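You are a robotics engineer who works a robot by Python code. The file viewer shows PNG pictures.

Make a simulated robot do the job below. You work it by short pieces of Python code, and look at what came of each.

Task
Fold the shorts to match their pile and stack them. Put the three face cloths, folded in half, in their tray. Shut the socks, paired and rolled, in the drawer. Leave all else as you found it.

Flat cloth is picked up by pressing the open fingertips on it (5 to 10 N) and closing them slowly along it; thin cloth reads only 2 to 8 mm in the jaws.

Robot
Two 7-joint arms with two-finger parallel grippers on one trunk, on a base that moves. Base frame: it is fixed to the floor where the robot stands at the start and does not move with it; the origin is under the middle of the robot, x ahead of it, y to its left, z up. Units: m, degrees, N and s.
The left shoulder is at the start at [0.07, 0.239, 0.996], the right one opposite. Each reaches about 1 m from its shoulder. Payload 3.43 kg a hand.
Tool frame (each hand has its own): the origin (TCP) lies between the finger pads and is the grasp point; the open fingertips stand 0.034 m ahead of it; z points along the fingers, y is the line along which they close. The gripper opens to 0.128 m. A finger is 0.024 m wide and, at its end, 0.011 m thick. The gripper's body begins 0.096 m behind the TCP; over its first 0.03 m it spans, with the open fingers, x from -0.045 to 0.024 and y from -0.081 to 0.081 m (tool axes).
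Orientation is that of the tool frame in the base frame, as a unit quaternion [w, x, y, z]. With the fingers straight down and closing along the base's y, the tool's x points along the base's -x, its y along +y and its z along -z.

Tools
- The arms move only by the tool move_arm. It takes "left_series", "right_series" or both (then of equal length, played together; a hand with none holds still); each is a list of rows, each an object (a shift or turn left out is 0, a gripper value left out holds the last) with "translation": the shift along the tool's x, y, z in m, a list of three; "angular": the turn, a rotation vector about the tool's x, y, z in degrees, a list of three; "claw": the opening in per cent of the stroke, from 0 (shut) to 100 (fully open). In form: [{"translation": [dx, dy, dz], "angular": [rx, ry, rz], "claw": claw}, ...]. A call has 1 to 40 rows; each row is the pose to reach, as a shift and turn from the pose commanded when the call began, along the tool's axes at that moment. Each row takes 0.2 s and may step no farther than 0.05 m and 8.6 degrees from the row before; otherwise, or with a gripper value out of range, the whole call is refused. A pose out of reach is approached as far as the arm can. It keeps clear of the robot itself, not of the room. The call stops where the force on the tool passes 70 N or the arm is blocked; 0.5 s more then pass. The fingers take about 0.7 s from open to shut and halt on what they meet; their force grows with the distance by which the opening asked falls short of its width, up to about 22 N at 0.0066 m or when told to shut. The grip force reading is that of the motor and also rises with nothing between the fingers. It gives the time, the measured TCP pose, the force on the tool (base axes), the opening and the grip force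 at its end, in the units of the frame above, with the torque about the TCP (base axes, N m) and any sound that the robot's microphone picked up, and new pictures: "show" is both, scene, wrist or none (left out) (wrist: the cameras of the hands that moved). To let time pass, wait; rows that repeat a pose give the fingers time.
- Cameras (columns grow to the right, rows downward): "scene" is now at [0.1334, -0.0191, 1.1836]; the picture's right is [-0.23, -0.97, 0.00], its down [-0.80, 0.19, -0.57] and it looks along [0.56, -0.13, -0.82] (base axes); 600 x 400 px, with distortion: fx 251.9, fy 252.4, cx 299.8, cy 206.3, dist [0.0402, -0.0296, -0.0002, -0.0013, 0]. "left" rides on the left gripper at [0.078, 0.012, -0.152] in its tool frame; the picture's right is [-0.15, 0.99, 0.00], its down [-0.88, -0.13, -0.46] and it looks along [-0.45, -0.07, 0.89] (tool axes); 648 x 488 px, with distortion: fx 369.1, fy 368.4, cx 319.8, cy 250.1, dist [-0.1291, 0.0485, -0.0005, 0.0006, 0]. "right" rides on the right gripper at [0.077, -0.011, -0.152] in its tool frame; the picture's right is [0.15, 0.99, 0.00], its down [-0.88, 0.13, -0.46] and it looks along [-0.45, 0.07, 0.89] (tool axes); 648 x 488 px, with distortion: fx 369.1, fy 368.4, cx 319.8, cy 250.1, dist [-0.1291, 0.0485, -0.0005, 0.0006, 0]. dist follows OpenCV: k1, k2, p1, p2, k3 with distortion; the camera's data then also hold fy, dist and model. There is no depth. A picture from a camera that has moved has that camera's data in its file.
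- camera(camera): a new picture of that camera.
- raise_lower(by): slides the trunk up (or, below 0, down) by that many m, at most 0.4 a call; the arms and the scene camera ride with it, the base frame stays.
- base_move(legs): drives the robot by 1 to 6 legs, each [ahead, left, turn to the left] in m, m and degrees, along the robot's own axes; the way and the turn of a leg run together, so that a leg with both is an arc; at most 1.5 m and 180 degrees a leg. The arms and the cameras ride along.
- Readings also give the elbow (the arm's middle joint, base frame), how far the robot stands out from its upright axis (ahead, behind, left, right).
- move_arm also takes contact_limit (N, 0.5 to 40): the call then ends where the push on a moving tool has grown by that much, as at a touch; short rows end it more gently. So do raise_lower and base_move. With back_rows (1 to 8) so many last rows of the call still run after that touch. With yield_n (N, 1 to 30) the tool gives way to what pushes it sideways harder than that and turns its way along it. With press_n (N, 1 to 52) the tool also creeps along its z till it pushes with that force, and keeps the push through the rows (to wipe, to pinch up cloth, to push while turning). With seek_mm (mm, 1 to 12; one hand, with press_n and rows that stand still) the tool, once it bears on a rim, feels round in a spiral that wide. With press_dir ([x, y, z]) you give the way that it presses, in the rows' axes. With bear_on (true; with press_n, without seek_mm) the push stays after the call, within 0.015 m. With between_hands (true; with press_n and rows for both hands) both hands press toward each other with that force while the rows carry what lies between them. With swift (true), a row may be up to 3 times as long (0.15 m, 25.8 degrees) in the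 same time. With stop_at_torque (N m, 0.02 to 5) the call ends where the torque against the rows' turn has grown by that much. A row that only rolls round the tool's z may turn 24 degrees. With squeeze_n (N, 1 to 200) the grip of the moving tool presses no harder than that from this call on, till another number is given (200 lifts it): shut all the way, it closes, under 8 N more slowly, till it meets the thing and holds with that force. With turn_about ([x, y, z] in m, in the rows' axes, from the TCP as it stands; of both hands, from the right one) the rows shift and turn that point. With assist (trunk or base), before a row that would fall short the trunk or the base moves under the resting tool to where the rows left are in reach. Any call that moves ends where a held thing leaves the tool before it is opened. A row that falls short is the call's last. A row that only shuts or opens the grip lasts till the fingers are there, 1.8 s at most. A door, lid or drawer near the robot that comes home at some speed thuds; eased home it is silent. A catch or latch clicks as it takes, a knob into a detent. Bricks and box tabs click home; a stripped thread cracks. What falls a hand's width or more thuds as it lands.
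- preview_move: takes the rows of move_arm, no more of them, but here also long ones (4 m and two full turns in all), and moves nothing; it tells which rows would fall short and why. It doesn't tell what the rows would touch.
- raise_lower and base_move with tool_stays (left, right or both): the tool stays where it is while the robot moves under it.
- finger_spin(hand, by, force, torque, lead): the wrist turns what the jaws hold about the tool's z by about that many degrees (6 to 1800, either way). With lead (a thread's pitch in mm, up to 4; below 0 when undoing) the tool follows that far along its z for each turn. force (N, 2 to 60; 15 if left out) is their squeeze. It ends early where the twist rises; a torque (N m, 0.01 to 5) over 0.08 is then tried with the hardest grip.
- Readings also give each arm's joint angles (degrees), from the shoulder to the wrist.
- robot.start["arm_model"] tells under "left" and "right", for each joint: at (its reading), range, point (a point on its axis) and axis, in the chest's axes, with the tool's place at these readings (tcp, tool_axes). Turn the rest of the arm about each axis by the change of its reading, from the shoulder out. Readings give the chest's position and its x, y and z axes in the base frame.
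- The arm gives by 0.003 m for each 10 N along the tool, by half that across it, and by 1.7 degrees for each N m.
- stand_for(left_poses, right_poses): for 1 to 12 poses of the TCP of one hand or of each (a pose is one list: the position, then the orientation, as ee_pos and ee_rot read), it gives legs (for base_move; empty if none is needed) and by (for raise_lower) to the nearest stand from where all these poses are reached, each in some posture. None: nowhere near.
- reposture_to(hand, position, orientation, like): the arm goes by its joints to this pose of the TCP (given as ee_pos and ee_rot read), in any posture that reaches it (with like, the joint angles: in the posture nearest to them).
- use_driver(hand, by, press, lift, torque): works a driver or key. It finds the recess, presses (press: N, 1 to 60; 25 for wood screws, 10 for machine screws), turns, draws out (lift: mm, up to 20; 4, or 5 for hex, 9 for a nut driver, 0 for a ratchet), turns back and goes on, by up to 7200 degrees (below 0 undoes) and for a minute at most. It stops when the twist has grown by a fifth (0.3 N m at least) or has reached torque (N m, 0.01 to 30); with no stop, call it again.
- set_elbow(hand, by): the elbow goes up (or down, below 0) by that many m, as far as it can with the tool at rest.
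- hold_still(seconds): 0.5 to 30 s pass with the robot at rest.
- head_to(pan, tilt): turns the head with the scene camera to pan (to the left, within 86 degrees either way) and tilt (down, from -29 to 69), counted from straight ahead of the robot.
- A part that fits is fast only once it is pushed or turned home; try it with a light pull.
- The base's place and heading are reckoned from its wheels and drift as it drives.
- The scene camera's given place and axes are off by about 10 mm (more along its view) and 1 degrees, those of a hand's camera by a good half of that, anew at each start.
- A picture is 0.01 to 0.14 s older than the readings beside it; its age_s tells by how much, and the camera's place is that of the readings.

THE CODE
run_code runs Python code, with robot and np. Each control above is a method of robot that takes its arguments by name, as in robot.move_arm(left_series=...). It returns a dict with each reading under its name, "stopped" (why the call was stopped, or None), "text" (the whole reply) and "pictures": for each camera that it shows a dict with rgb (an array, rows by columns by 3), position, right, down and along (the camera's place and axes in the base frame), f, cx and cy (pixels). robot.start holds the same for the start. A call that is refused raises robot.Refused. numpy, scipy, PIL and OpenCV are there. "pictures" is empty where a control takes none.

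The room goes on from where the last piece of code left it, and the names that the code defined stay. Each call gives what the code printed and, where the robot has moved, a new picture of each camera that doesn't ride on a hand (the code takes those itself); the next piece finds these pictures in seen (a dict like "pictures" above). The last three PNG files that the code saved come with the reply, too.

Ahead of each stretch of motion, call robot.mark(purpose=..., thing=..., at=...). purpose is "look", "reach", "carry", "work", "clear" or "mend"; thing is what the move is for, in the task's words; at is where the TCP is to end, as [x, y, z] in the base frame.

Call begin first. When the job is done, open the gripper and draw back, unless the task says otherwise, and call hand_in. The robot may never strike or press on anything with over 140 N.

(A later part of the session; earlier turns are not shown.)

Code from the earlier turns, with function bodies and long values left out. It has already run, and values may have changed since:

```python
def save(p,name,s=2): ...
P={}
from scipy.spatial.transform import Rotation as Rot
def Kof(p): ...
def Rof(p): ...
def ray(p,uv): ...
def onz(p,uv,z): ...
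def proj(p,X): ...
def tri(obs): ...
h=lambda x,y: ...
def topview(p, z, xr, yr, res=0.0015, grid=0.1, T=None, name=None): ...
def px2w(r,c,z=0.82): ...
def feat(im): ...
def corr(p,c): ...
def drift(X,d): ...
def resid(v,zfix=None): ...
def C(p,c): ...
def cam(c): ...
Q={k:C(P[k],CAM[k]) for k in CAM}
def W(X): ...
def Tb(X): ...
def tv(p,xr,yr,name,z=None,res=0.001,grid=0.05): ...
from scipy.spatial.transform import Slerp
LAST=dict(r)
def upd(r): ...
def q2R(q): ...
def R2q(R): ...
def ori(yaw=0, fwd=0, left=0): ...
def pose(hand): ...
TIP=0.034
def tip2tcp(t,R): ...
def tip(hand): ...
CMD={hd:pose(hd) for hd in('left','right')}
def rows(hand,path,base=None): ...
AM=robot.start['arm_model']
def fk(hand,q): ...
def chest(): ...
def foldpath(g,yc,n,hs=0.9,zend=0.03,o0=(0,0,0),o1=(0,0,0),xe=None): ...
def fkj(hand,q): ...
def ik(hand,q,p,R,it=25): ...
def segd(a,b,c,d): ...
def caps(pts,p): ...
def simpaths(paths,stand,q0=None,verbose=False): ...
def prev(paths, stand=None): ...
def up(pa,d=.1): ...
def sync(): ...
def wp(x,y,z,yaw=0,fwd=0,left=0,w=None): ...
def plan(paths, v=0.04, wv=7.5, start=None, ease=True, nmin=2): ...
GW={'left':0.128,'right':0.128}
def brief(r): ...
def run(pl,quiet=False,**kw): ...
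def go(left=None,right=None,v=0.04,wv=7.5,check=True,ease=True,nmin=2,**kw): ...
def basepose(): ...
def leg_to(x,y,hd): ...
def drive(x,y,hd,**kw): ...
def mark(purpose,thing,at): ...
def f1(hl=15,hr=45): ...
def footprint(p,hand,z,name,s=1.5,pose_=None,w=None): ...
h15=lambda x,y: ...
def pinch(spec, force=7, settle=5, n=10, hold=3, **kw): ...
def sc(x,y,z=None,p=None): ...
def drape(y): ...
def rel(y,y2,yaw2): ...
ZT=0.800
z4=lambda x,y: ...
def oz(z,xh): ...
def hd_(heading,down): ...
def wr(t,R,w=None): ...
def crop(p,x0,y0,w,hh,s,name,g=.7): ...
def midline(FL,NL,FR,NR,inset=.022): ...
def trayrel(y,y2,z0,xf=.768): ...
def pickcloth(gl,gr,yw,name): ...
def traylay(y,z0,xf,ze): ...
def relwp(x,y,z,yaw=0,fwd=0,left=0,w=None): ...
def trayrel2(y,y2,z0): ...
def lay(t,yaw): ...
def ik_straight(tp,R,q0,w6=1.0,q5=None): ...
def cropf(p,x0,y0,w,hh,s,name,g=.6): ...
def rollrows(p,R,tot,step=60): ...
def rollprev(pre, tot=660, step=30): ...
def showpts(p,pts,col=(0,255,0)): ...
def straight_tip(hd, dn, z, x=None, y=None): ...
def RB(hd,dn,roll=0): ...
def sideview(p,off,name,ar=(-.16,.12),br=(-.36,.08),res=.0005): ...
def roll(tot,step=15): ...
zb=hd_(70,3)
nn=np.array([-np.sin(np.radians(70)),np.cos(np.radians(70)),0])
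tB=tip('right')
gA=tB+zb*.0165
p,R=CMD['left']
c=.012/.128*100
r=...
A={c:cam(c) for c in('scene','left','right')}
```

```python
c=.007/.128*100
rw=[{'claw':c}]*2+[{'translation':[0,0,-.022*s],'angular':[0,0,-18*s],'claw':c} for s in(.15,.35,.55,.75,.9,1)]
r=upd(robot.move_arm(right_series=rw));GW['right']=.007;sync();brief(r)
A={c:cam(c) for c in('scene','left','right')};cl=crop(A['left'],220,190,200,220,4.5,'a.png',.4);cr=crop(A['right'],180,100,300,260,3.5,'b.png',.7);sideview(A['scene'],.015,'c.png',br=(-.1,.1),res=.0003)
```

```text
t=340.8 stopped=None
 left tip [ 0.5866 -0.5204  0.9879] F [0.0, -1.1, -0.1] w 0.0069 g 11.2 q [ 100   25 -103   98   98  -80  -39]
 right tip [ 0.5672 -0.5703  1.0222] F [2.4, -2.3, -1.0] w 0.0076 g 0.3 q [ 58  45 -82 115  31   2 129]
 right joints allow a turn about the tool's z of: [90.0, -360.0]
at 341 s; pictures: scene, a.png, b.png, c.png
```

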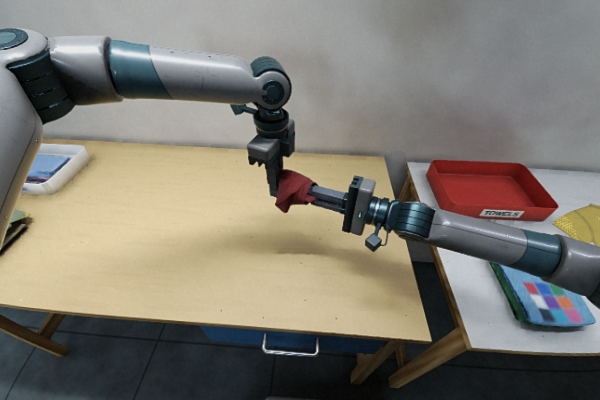

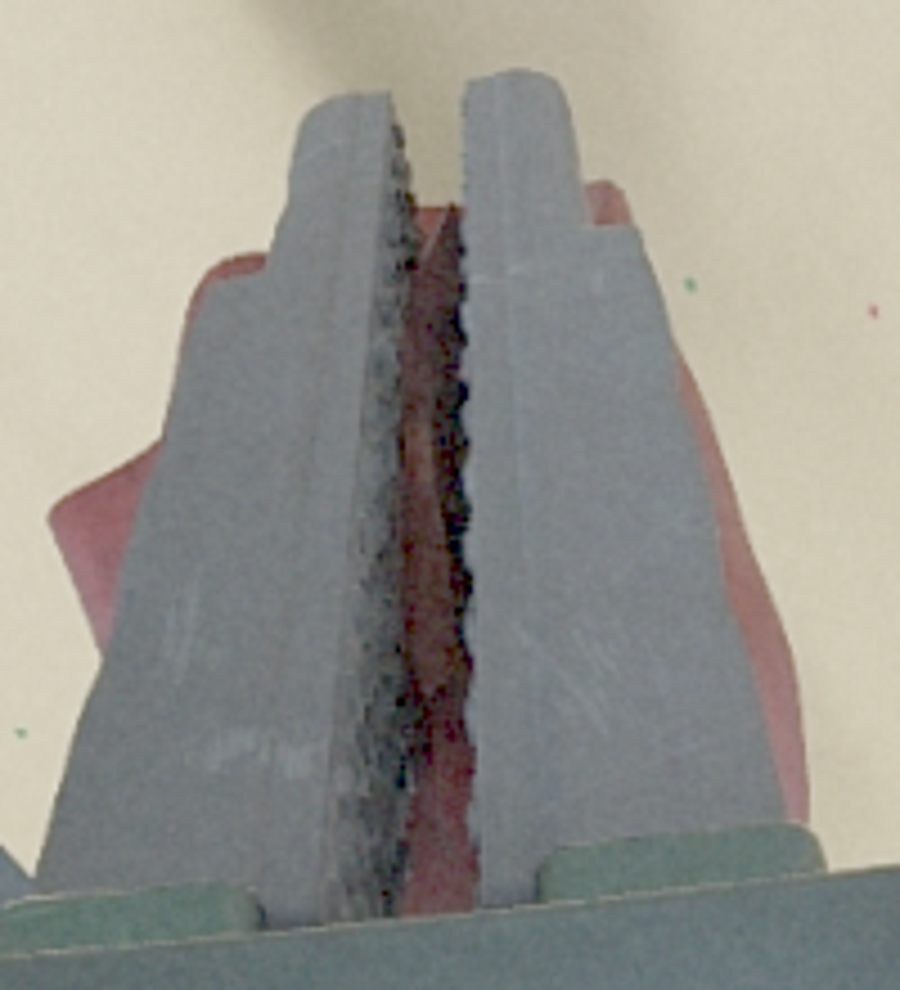

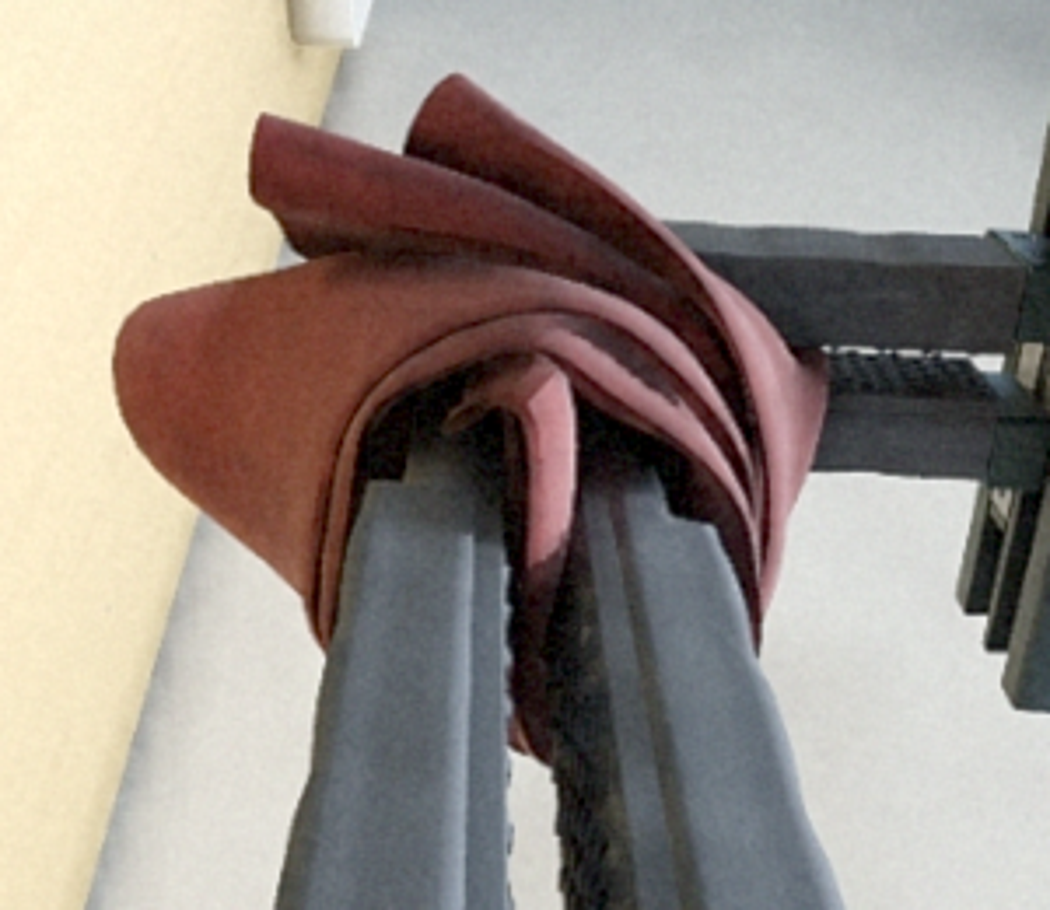

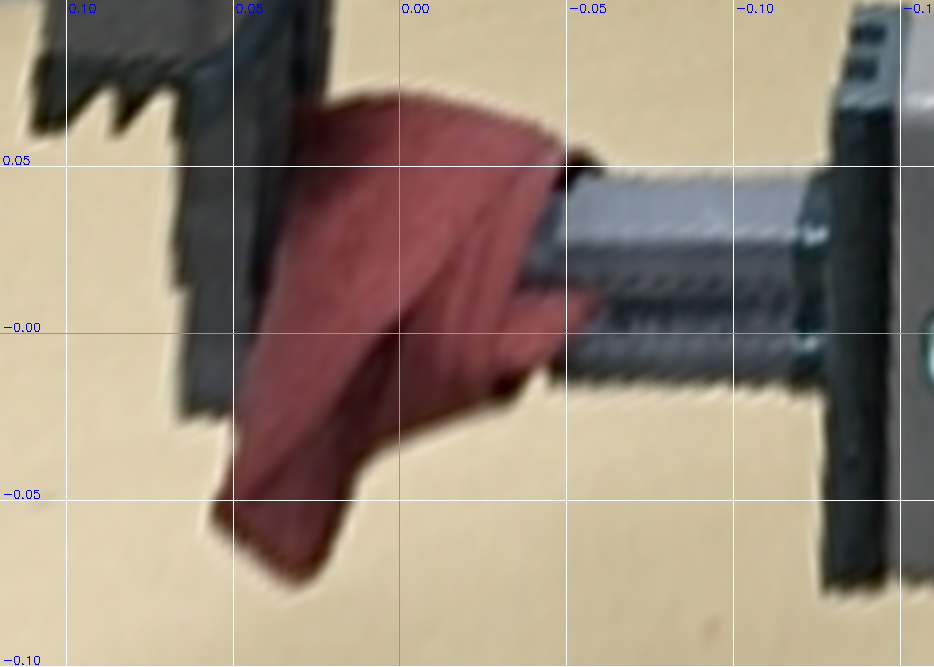

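```python
mark("mend","socks",pose('left')[0]-zb*.02)
r=upd(robot.move_arm(right_series=[{'claw':0},{'translation':[0,0,.003],'claw':0}]));GW['right']=0;sync()
tA=tip('left');tB=tip('right');print((tA-tB)@zb)
g2=tA-zb*((tA-tB)@zb-.030)+[0,0,-.004]
r=go(left=[wp(*tA,-110,w=.05),wp(*(tA+nn*.003),-110,w=.088),wp(*(g2+nn*.003),-110,w=.088)],v=.012,quiet=True)
A={c:cam(c) for c in('left','right')};save(A['left'],'a.png',1.3);save(A['right'],'b.png',1.3)
```

```text
0.05260634604082097
at 345 s; pictures: scene, a.png, b.png
```

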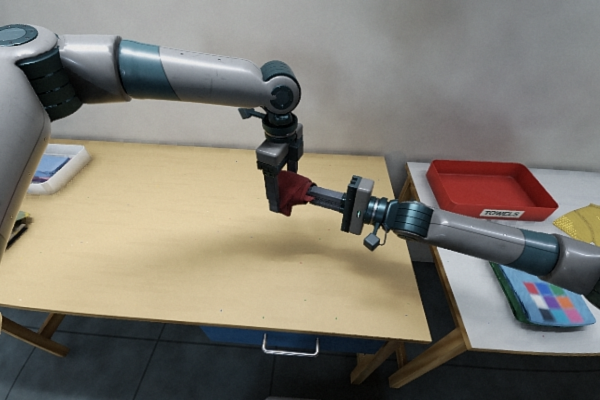

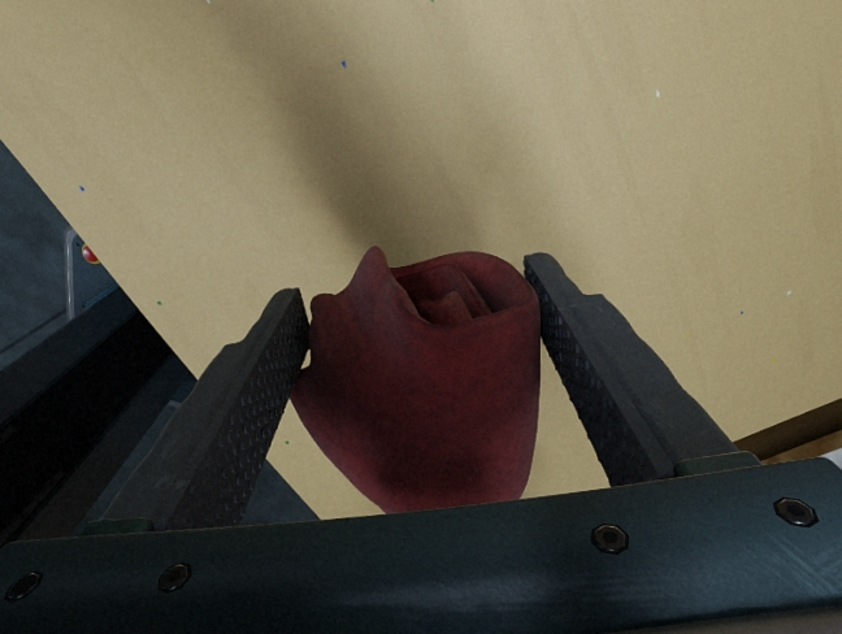

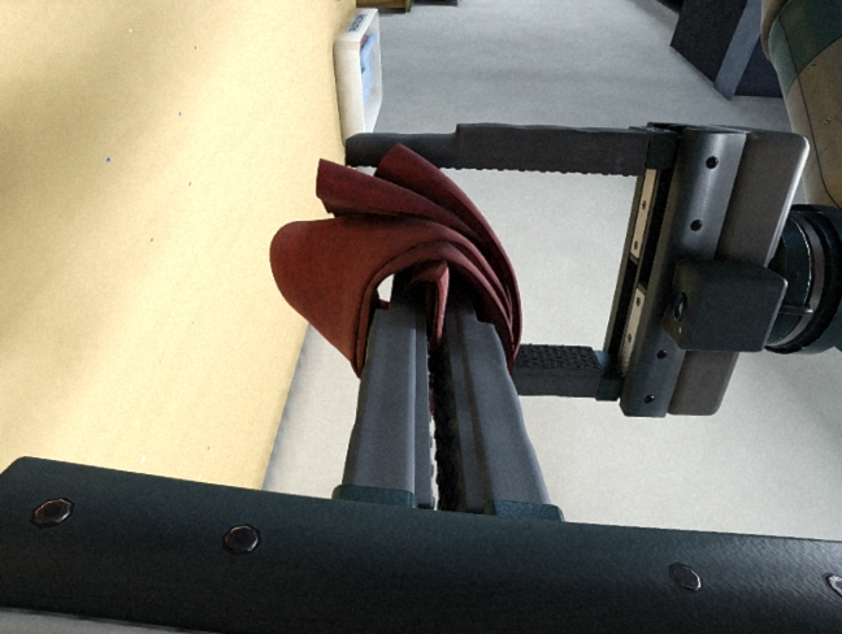

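```python
p,R=CMD['left'];p2=p-zb*.003-nn*.003+[0,0,-.006]
r=run({'left':[(p+(p2-p)*min(1,(i+1)/2),R,w) for i,w in enumerate((.078,.066,.054,.042,.03,.02,.01,0,0,0))]},squeeze_n=14)
A={c:cam(c) for c in('scene','left','right')};cl=crop(A['left'],200,160,240,250,4,'a.png',.5);cr=crop(A['right'],160,80,320,300,3.2,'b.png',.7);sideview(A['scene'],.015,'c.png',br=(-.1,.1),res=.0003)
```

```text
t=348.4 stopped=None
 left tip [ 0.5782 -0.5437  0.9792] F [-0.5, 3.9, 0.1] w 0.0271 g 11.7 q [ 100   22 -104   98   98  -79  -36]
 right tip [ 0.5686 -0.5686  1.0214] F [3.0, -7.6, -1.9] w 0.0043 g 22.5 q [ 58  45 -82 114  31   2 129]
 left joints allow a turn about the tool's z of: [130.0, -210.0]
at 349 s; pictures: scene, a.png, b.png, c.png
```

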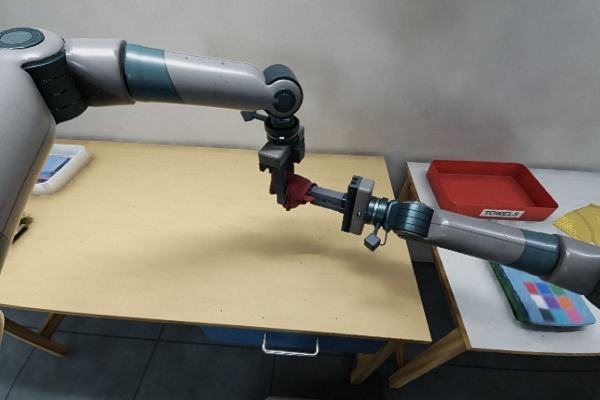

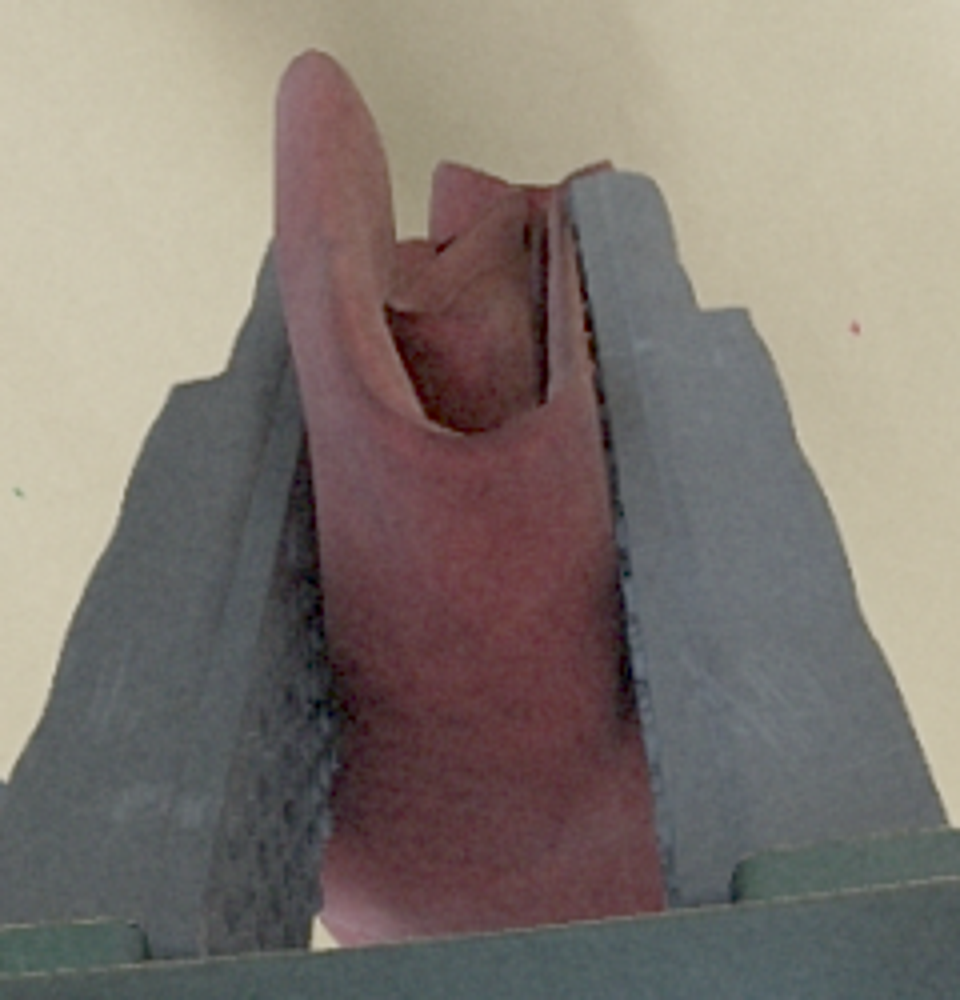

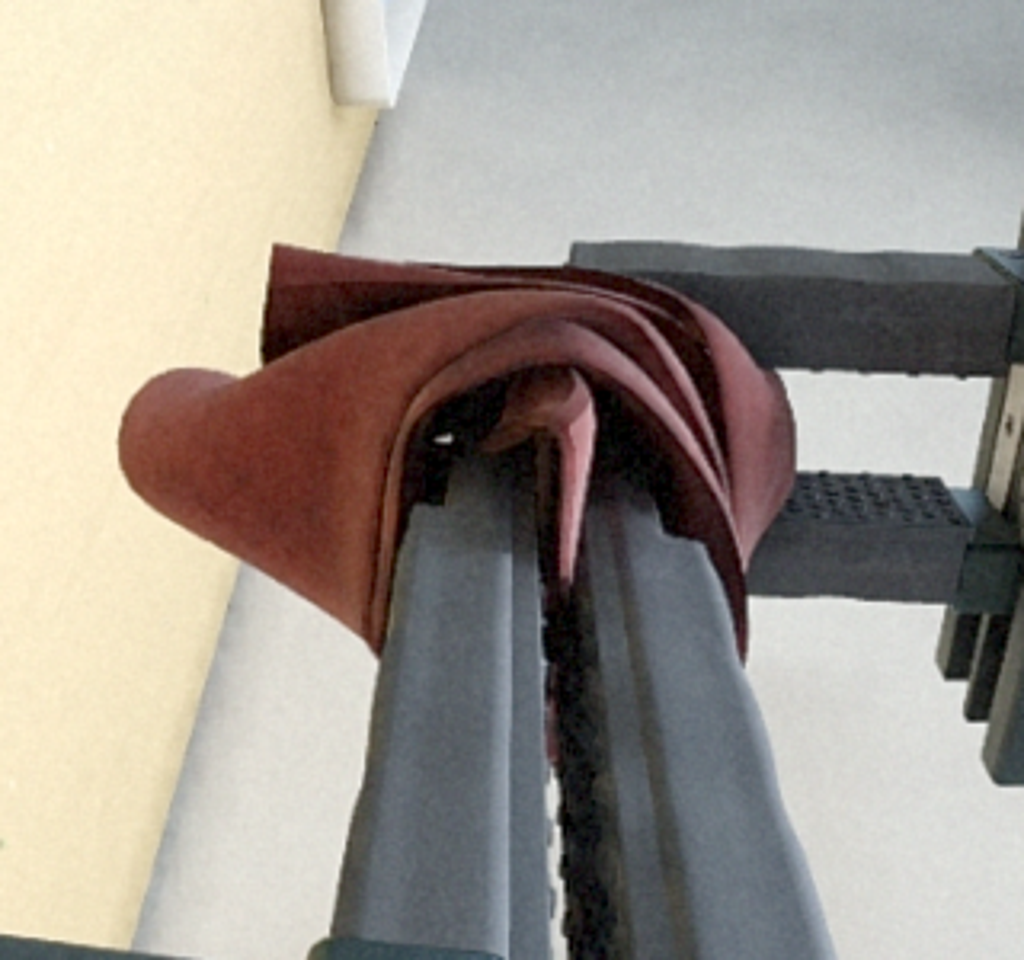

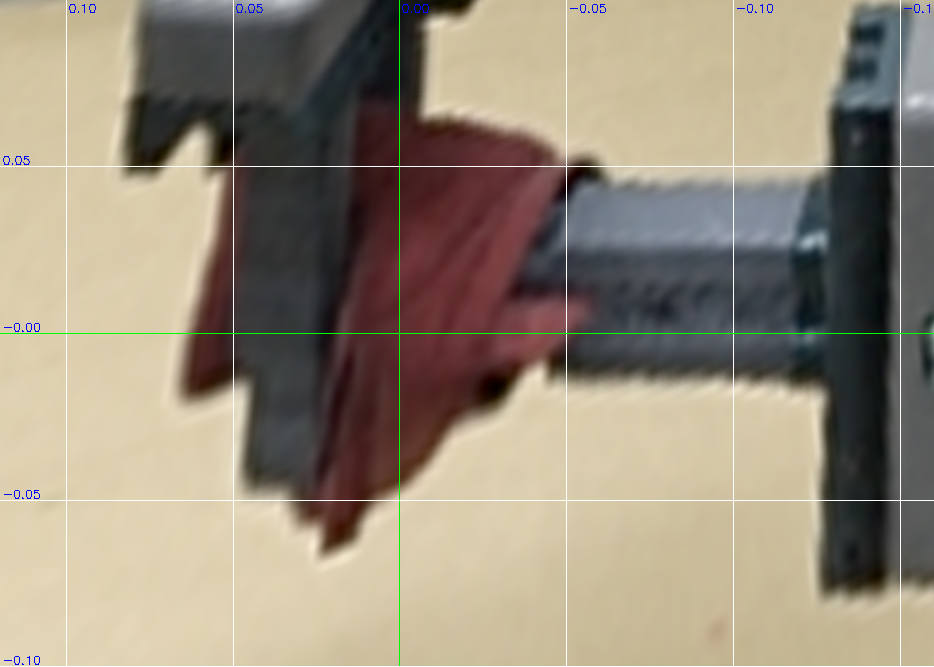

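```python
mark("clear","socks",pose('right')[0]-zb*.075)
c=.014/.128*100
rw=[{'claw':c}]*3+[{'translation':[0,0,-d],'claw':c} for d in(.004,.01,.018,.027,.037,.048,.06,.07,.075)]
r=upd(robot.move_arm(right_series=rw));GW['right']=.014;sync();brief(r)
A={c:cam(c) for c in('scene','left','right')};cl=crop(A['left'],200,160,240,250,4,'a.png',.5);cr=crop(A['right'],160,40,320,300,3.2,'b.png',.7);cs=crop(A['scene'],230,130,130,110,8,'c.png',.7)
```

```text
t=351.9 stopped=None
 left tip [ 0.5784 -0.5442  0.9798] F [0.2, 0.2, 0.2] w 0.0175 g 12.1 q [ 100   22 -104   98   98  -79  -36]
 right tip [ 0.5428 -0.6375  1.0255] F [2.9, -4.2, -1.8] w 0.0145 g 0.0 q [ 60  55 -87 119  32   8 129]
 right joints allow a turn about the tool's z of: [80.0, -360.0]
at 352 s; pictures: scene, a.png, b.png, c.png
```

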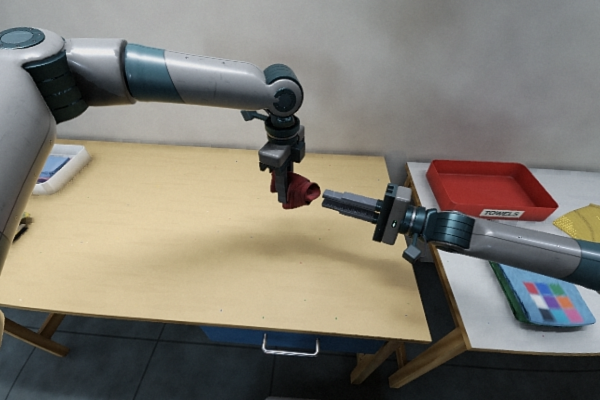

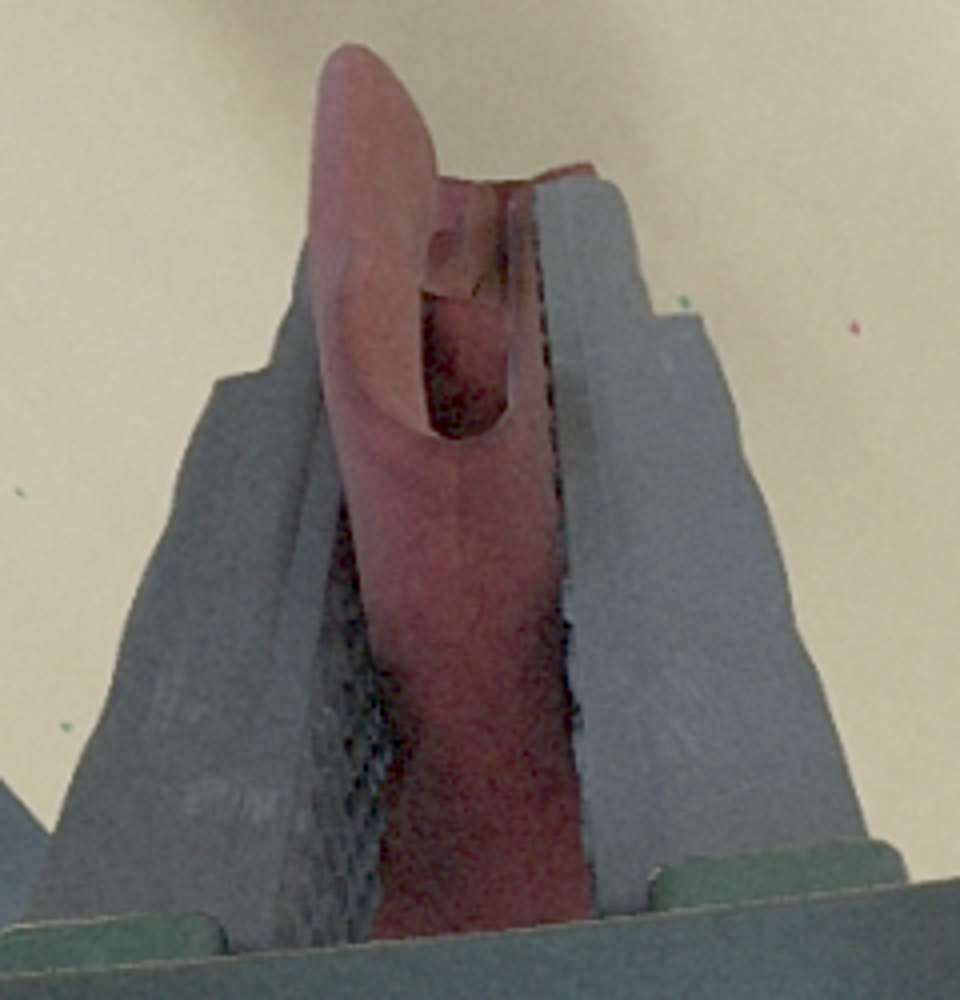

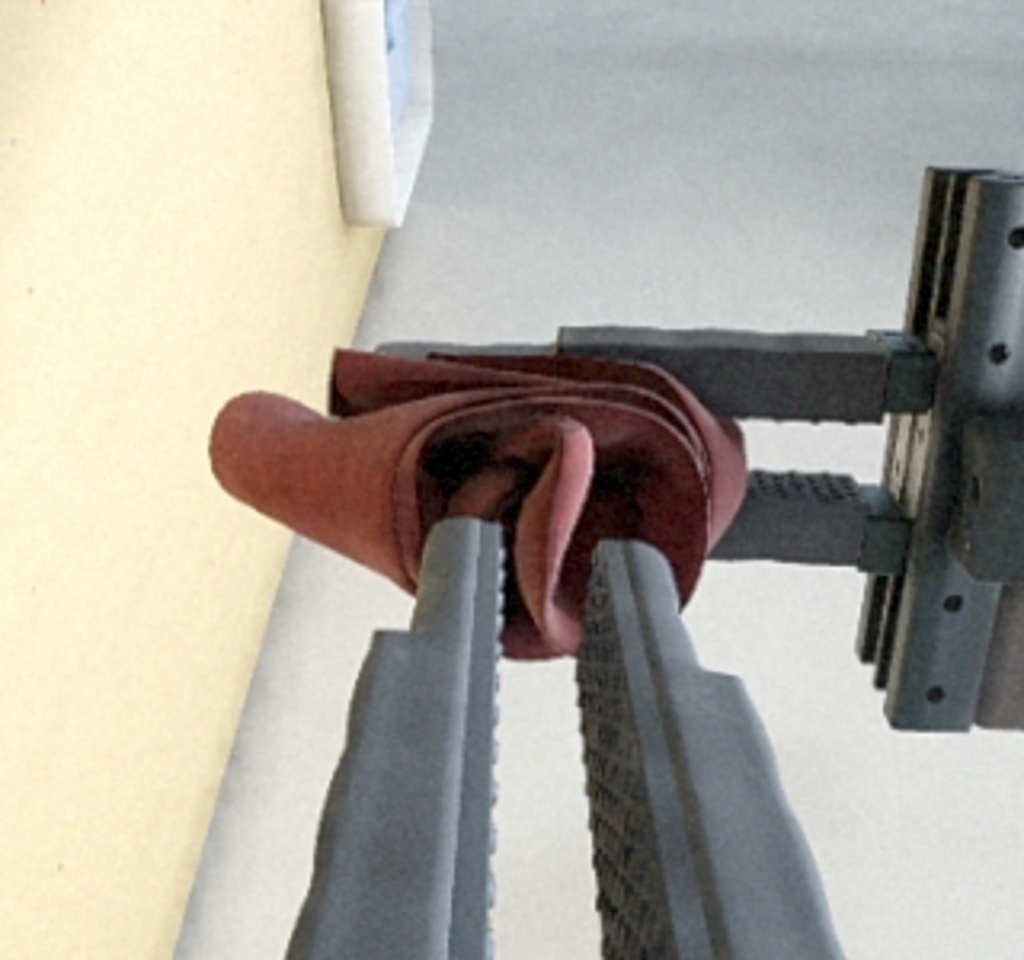

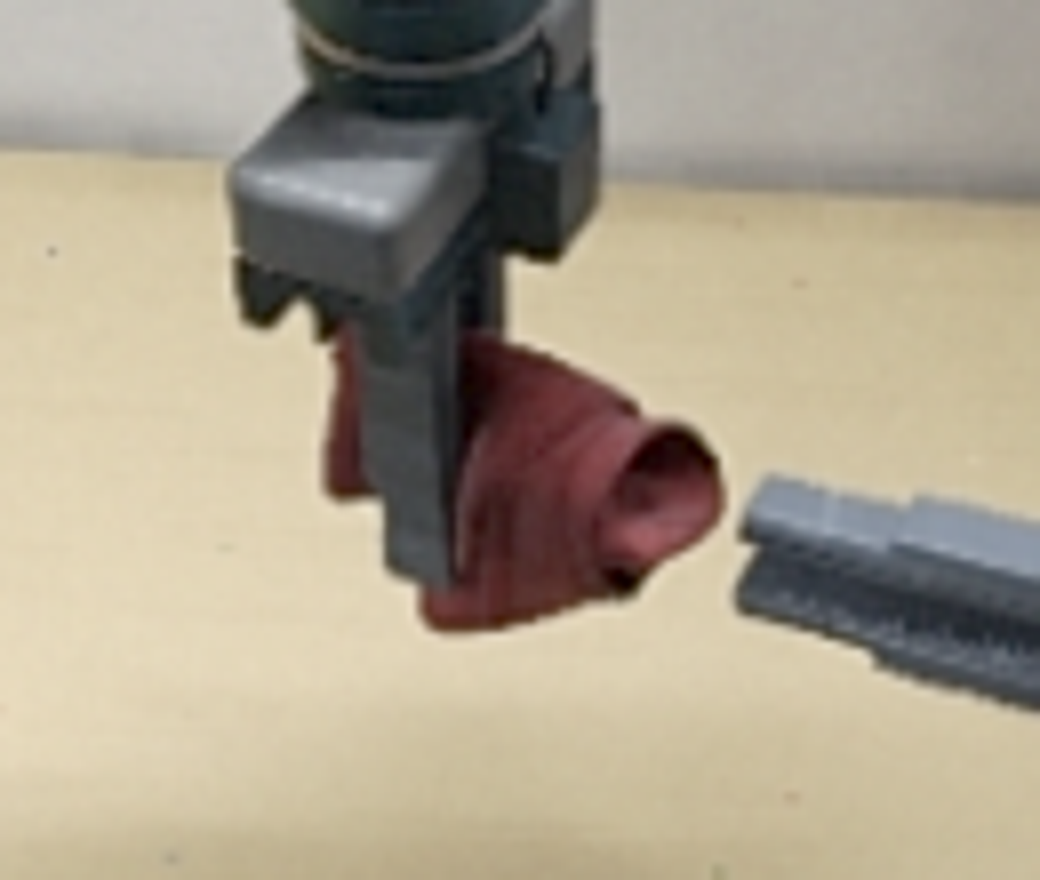

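```python
c1=crop(P['0'],170,135,230,110,5,'a.png',.6);c2=crop(P['right0'],230,200,418,115,3,'b.png',.7);c3=crop(A['scene'],190,315,190,60,6,'c.png',.6)
```

```text
at 352 s; pictures: a.png, b.png, c.png
```

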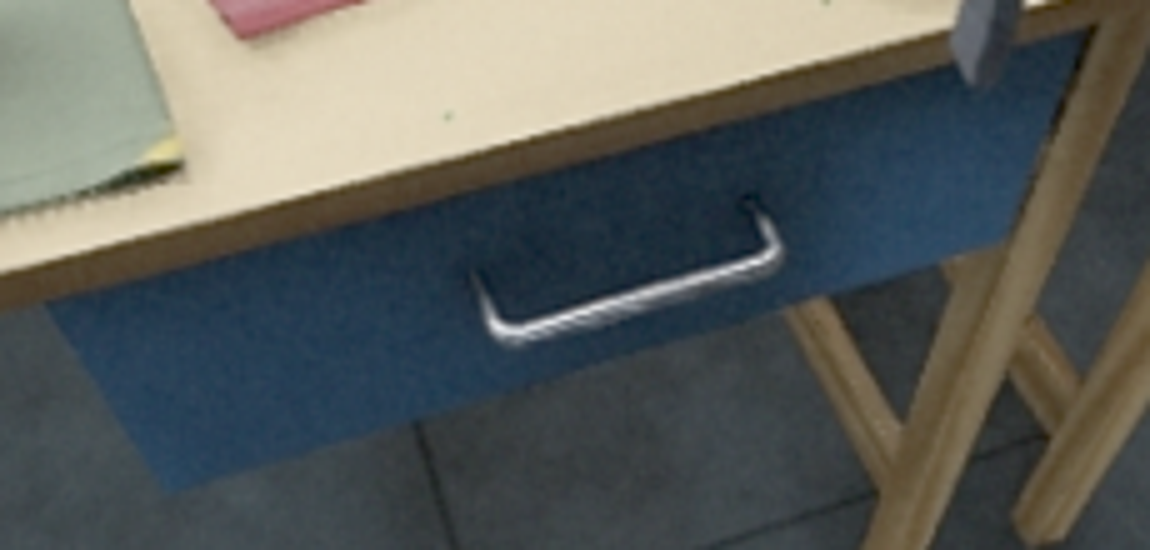

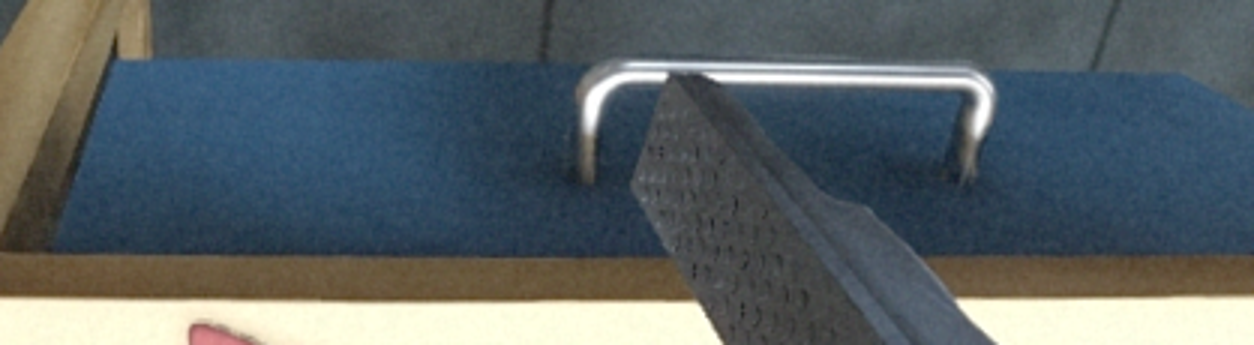

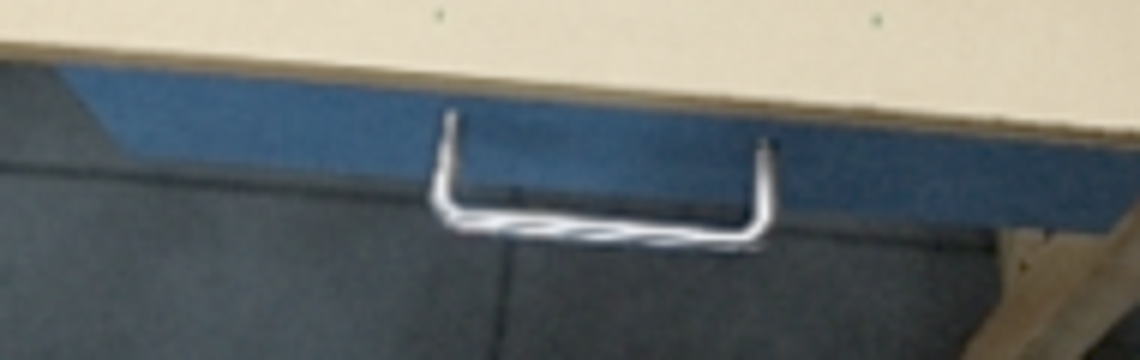

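```python
for nm,a,b in[('left corner',(503,333),(980,80)),('right corner',(773,258),(603,75)),('left foot',(475,270),(966,182)),('right foot',(752,205),(586,183)),('front lower left',(168,495),(1185,75))]:
    X,e=tri([(Q['0'],c1(*a)),(Q['right0'],c2(*b))]);print(nm,Tb(X),e)
print('edge',Tb(onz(Q['right0'],c2(800,302),ZT)))
for z in(.70,.71):
    print(z,Tb(onz(A['scene'],[c3(450,220),c3(757,240),c3(452,112),c3(765,143)],z)))
print(Tb(onz(A['scene'],[c3(600,90)],ZT)))
```

```text
left corner [ 0.2861 -0.4739  0.7101] [0.0012, 0.0012]
right corner [ 0.2874 -0.608   0.7088] [0.0003, 0.0003]
left foot [ 0.3225 -0.4709  0.715 ] [0.0004, 0.0004]
right foot [ 0.3235 -0.61    0.7114] [0.0029, 0.0029]
front lower left [ 0.3219 -0.2977  0.6055] [0.0007, 0.0007]
edge [ 0.3154 -0.5722  0.8   ]
0.7 [[ 0.2935 -0.5094  0.7   ]
 [ 0.2941 -0.6428  0.7   ]
 [ 0.3364 -0.5034  0.7   ]
 [ 0.3325 -0.6457  0.7   ]]
0.71 [[ 0.2912 -0.5106  0.71  ]
 [ 0.2918 -0.6423  0.71  ]
 [ 0.3335 -0.5047  0.71  ]
 [ 0.3297 -0.6451  0.71  ]]
[ 0.3193 -0.574   0.8   ]
at 352 s; pictures: none, as the robot has not moved
```

```python
import inspect
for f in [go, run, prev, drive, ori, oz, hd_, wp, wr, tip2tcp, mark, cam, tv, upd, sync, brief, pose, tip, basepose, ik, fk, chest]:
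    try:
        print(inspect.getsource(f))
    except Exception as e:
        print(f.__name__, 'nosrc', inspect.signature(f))
print(basepose(), tip('left'), tip('right'), GW)
print(LAST['text'])
```

```text
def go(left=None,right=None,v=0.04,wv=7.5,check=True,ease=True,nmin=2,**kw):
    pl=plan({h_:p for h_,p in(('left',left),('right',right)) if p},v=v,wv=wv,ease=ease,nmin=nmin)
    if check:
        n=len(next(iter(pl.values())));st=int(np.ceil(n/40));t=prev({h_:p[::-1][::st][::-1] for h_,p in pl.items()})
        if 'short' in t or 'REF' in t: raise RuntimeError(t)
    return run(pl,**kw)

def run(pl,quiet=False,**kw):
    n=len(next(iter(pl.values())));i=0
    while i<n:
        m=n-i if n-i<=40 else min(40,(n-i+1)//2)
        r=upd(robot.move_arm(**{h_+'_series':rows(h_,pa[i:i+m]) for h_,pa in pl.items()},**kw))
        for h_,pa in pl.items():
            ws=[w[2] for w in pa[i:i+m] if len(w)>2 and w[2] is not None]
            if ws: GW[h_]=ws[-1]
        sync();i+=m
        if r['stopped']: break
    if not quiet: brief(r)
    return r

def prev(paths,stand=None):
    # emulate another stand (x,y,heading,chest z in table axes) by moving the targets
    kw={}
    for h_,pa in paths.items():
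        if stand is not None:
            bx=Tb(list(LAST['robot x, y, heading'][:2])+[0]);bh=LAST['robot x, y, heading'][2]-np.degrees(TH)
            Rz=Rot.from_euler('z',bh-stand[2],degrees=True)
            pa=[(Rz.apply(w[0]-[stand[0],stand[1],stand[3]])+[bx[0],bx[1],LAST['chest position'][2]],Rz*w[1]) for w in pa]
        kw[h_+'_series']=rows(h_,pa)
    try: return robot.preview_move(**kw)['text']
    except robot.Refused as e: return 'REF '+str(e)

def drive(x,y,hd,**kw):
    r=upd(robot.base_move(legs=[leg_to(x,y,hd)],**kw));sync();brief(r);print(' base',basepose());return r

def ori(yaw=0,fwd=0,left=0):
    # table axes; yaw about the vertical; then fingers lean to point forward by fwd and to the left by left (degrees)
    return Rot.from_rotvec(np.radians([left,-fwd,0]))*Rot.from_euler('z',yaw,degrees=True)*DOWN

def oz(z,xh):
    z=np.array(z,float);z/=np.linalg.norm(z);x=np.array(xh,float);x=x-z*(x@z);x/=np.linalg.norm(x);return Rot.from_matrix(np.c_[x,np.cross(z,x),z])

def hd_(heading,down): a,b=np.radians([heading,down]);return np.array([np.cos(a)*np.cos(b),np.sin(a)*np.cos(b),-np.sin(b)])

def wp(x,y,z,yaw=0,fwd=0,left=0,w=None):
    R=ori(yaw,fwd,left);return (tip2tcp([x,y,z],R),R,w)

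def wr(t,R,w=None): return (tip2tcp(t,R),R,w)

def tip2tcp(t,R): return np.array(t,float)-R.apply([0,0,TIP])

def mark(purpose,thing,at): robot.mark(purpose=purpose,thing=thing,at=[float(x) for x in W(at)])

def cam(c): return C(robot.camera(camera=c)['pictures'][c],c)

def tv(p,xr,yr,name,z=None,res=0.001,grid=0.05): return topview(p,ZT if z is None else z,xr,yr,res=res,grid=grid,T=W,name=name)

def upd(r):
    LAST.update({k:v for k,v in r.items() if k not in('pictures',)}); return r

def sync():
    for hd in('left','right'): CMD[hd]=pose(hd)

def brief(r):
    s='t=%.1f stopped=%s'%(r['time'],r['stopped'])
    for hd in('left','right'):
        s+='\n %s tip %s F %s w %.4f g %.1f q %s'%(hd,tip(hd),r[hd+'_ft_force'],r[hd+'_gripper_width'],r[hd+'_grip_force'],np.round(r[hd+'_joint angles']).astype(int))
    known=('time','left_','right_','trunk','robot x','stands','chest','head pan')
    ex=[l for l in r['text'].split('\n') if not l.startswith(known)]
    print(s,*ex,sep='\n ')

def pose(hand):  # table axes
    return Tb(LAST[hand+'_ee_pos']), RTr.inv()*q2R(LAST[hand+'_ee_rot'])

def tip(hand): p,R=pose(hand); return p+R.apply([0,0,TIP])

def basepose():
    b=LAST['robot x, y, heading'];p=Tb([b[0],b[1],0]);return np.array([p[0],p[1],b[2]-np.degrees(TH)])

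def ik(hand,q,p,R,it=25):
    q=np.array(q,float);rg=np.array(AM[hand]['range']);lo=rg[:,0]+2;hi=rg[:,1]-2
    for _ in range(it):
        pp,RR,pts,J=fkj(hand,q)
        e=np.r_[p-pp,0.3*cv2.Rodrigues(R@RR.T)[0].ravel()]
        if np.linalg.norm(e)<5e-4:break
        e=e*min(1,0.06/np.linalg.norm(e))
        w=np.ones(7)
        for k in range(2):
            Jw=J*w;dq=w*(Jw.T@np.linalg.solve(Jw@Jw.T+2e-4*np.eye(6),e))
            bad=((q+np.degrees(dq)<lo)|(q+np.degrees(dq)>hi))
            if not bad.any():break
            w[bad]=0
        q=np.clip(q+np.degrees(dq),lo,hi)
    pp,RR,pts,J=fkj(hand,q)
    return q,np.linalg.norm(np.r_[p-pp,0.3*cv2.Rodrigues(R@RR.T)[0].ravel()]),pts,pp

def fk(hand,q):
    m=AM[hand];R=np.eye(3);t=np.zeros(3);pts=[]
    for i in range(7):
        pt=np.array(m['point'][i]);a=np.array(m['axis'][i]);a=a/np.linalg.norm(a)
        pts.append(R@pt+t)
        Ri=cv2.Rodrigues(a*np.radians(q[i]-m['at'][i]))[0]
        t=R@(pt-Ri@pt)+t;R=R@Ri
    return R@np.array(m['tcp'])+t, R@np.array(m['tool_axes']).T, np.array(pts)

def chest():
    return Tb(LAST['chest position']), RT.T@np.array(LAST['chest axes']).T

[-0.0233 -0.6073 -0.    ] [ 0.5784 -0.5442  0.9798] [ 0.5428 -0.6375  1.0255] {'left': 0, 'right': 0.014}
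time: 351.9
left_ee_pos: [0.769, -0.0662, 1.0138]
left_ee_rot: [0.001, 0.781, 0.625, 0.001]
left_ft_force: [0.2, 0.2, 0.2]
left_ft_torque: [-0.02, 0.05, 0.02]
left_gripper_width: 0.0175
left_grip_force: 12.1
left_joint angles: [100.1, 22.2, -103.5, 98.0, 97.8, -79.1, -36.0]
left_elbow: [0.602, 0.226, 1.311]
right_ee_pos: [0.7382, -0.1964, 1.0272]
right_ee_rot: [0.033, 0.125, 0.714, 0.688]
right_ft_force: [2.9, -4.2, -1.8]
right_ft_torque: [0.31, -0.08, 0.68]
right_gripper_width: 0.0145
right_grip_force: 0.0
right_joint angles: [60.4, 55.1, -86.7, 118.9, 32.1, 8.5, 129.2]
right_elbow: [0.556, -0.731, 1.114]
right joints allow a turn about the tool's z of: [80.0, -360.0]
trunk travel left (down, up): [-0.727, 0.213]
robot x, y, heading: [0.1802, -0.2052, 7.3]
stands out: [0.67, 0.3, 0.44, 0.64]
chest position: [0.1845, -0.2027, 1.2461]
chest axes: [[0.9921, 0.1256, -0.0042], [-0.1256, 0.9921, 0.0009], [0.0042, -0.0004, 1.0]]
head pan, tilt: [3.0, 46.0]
at 352 s; pictures: none, as the robot has not moved
```

```python
ps=cam('scene');pl_=cam('left');pr_=cam('right')
save(ps,'s.png',2);save(pl_,'l.png',1.5);save(pr_,'r.png',1.5)
```

```text
at 352 s; pictures: s.png, l.png, r.png
```

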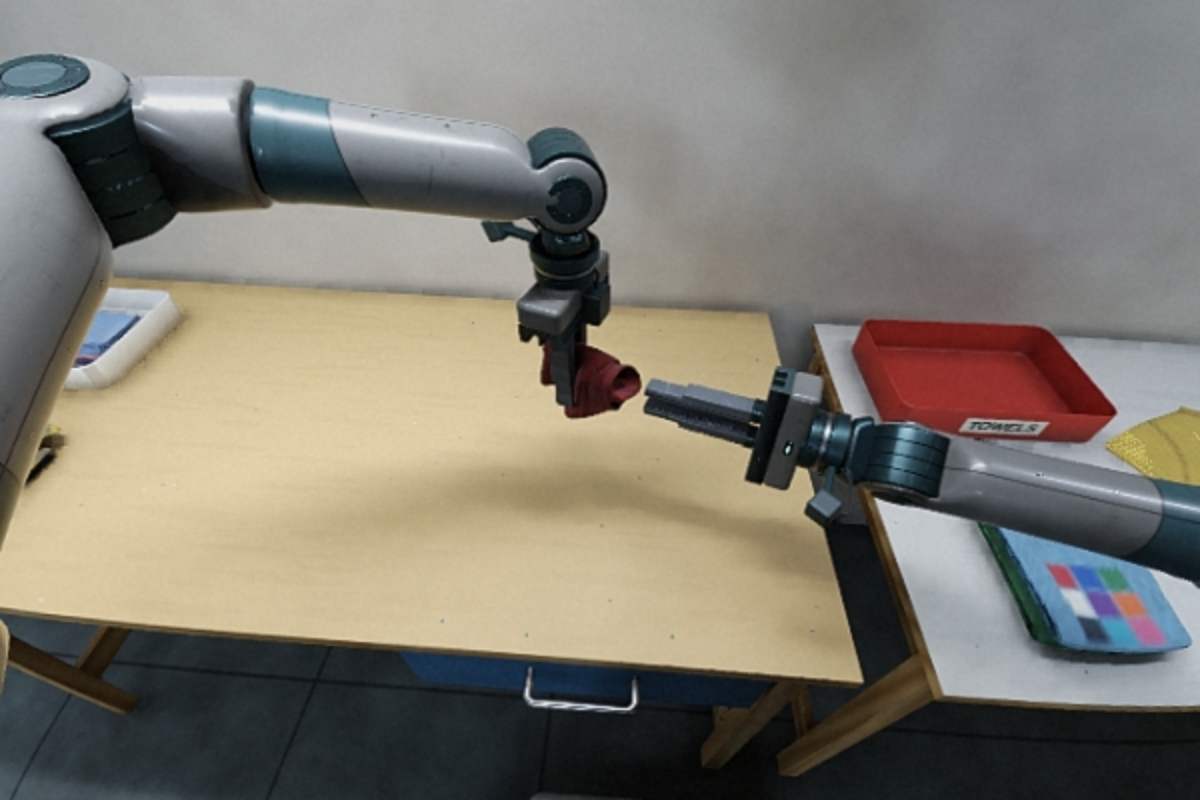

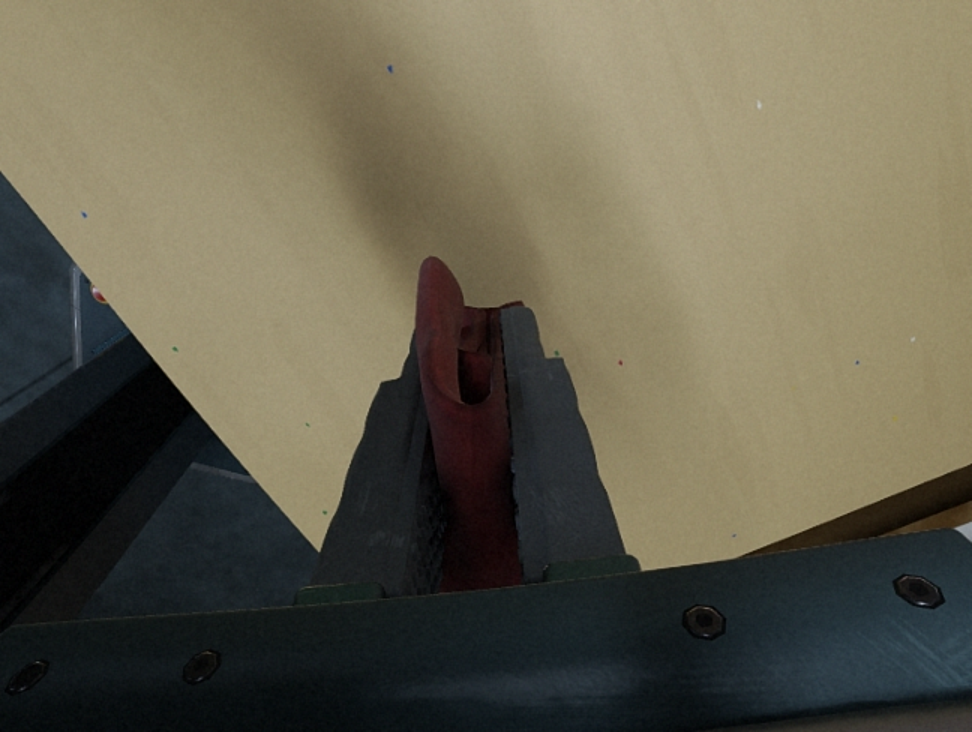

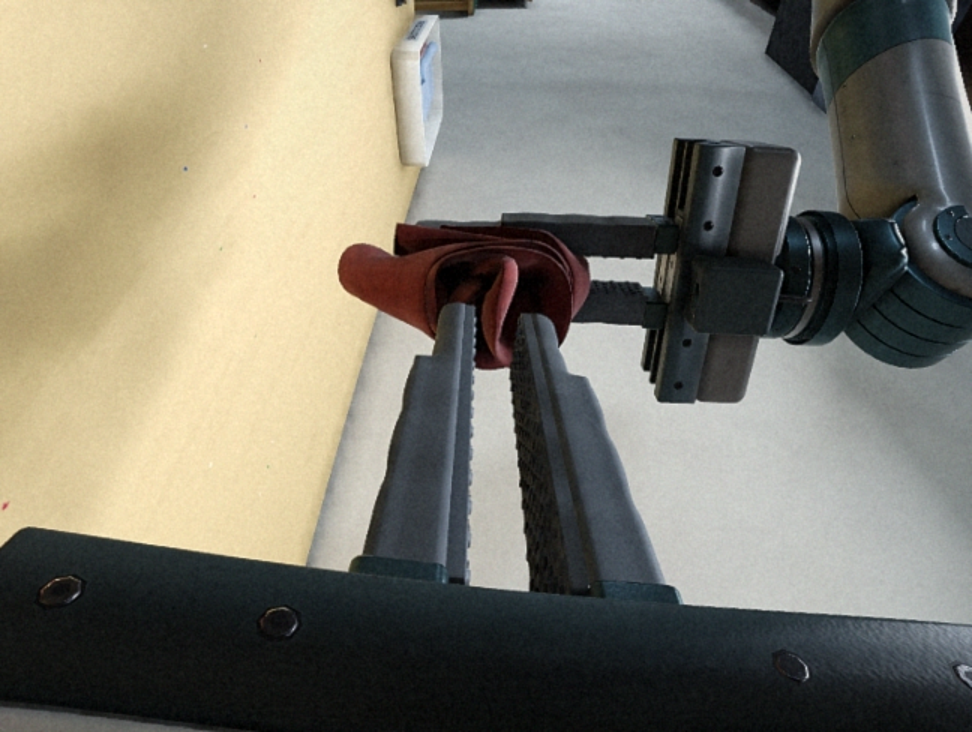

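```python
print(np.array(AM['right']['range']), np.array(AM['left']['range']))
H=np.array([0.290,-0.577,0.710])
def shifted(hand,stand):
    b=basepose();p,R=pose(hand);return (p+[stand[0]-b[0],stand[1]-b[1],0],R,None)
for stand in [(-0.33,-0.60,0,1.246),(-0.38,-0.60,0,1.246),(-0.38,-0.52,0,1.246)]:
  for fw in (45,55):
    Rg=ori(-90,fw,0);z=Rg.apply([0,0,1])
    s0=shifted('right',stand)
    W_=[wr(s0[0]+s0[1].apply([0,0,TIP])+[-0.02,-0.05,-0.03],Slerp([0,1],Rot.concatenate([s0[1],Rg]))(0.2)),wr(H-0.09*z,Rg),wr(H+0.02*z,Rg),wr(H+0.02*z-[0.26,0,0],Rg)]
    pl=plan({'right':W_},start={'right':s0})
    n=len(pl['right']);st=int(np.ceil(n/40))
    print(stand,fw,n,prev({'right':pl['right'][::-1][::st][::-1]},stand=stand)[:500])
```

```text
[[ -66.  170.]
 [ -23.  147.]
 [-147.  147.]
 [   2.  144.]
 [-164.  164.]
 [-115.  115.]
 [-172.  172.]] [[ -66.  170.]
 [ -23.  147.]
 [-147.  147.]
 [   2.  144.]
 [-164.  164.]
 [-115.  115.]
 [-172.  172.]]
(-0.33, -0.6, 0, 1.246) 45 30 every row is in reach
(-0.33, -0.6, 0, 1.246) 55 30 every row is in reach
(-0.38, -0.6, 0, 1.246) 45 30 every row is in reach
(-0.38, -0.6, 0, 1.246) 55 30 every row is in reach
(-0.38, -0.52, 0, 1.246) 45 30 every row is in reach
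(-0.38, -0.52, 0, 1.246) 55 30 every row is in reach
at 352 s; pictures: scene
```

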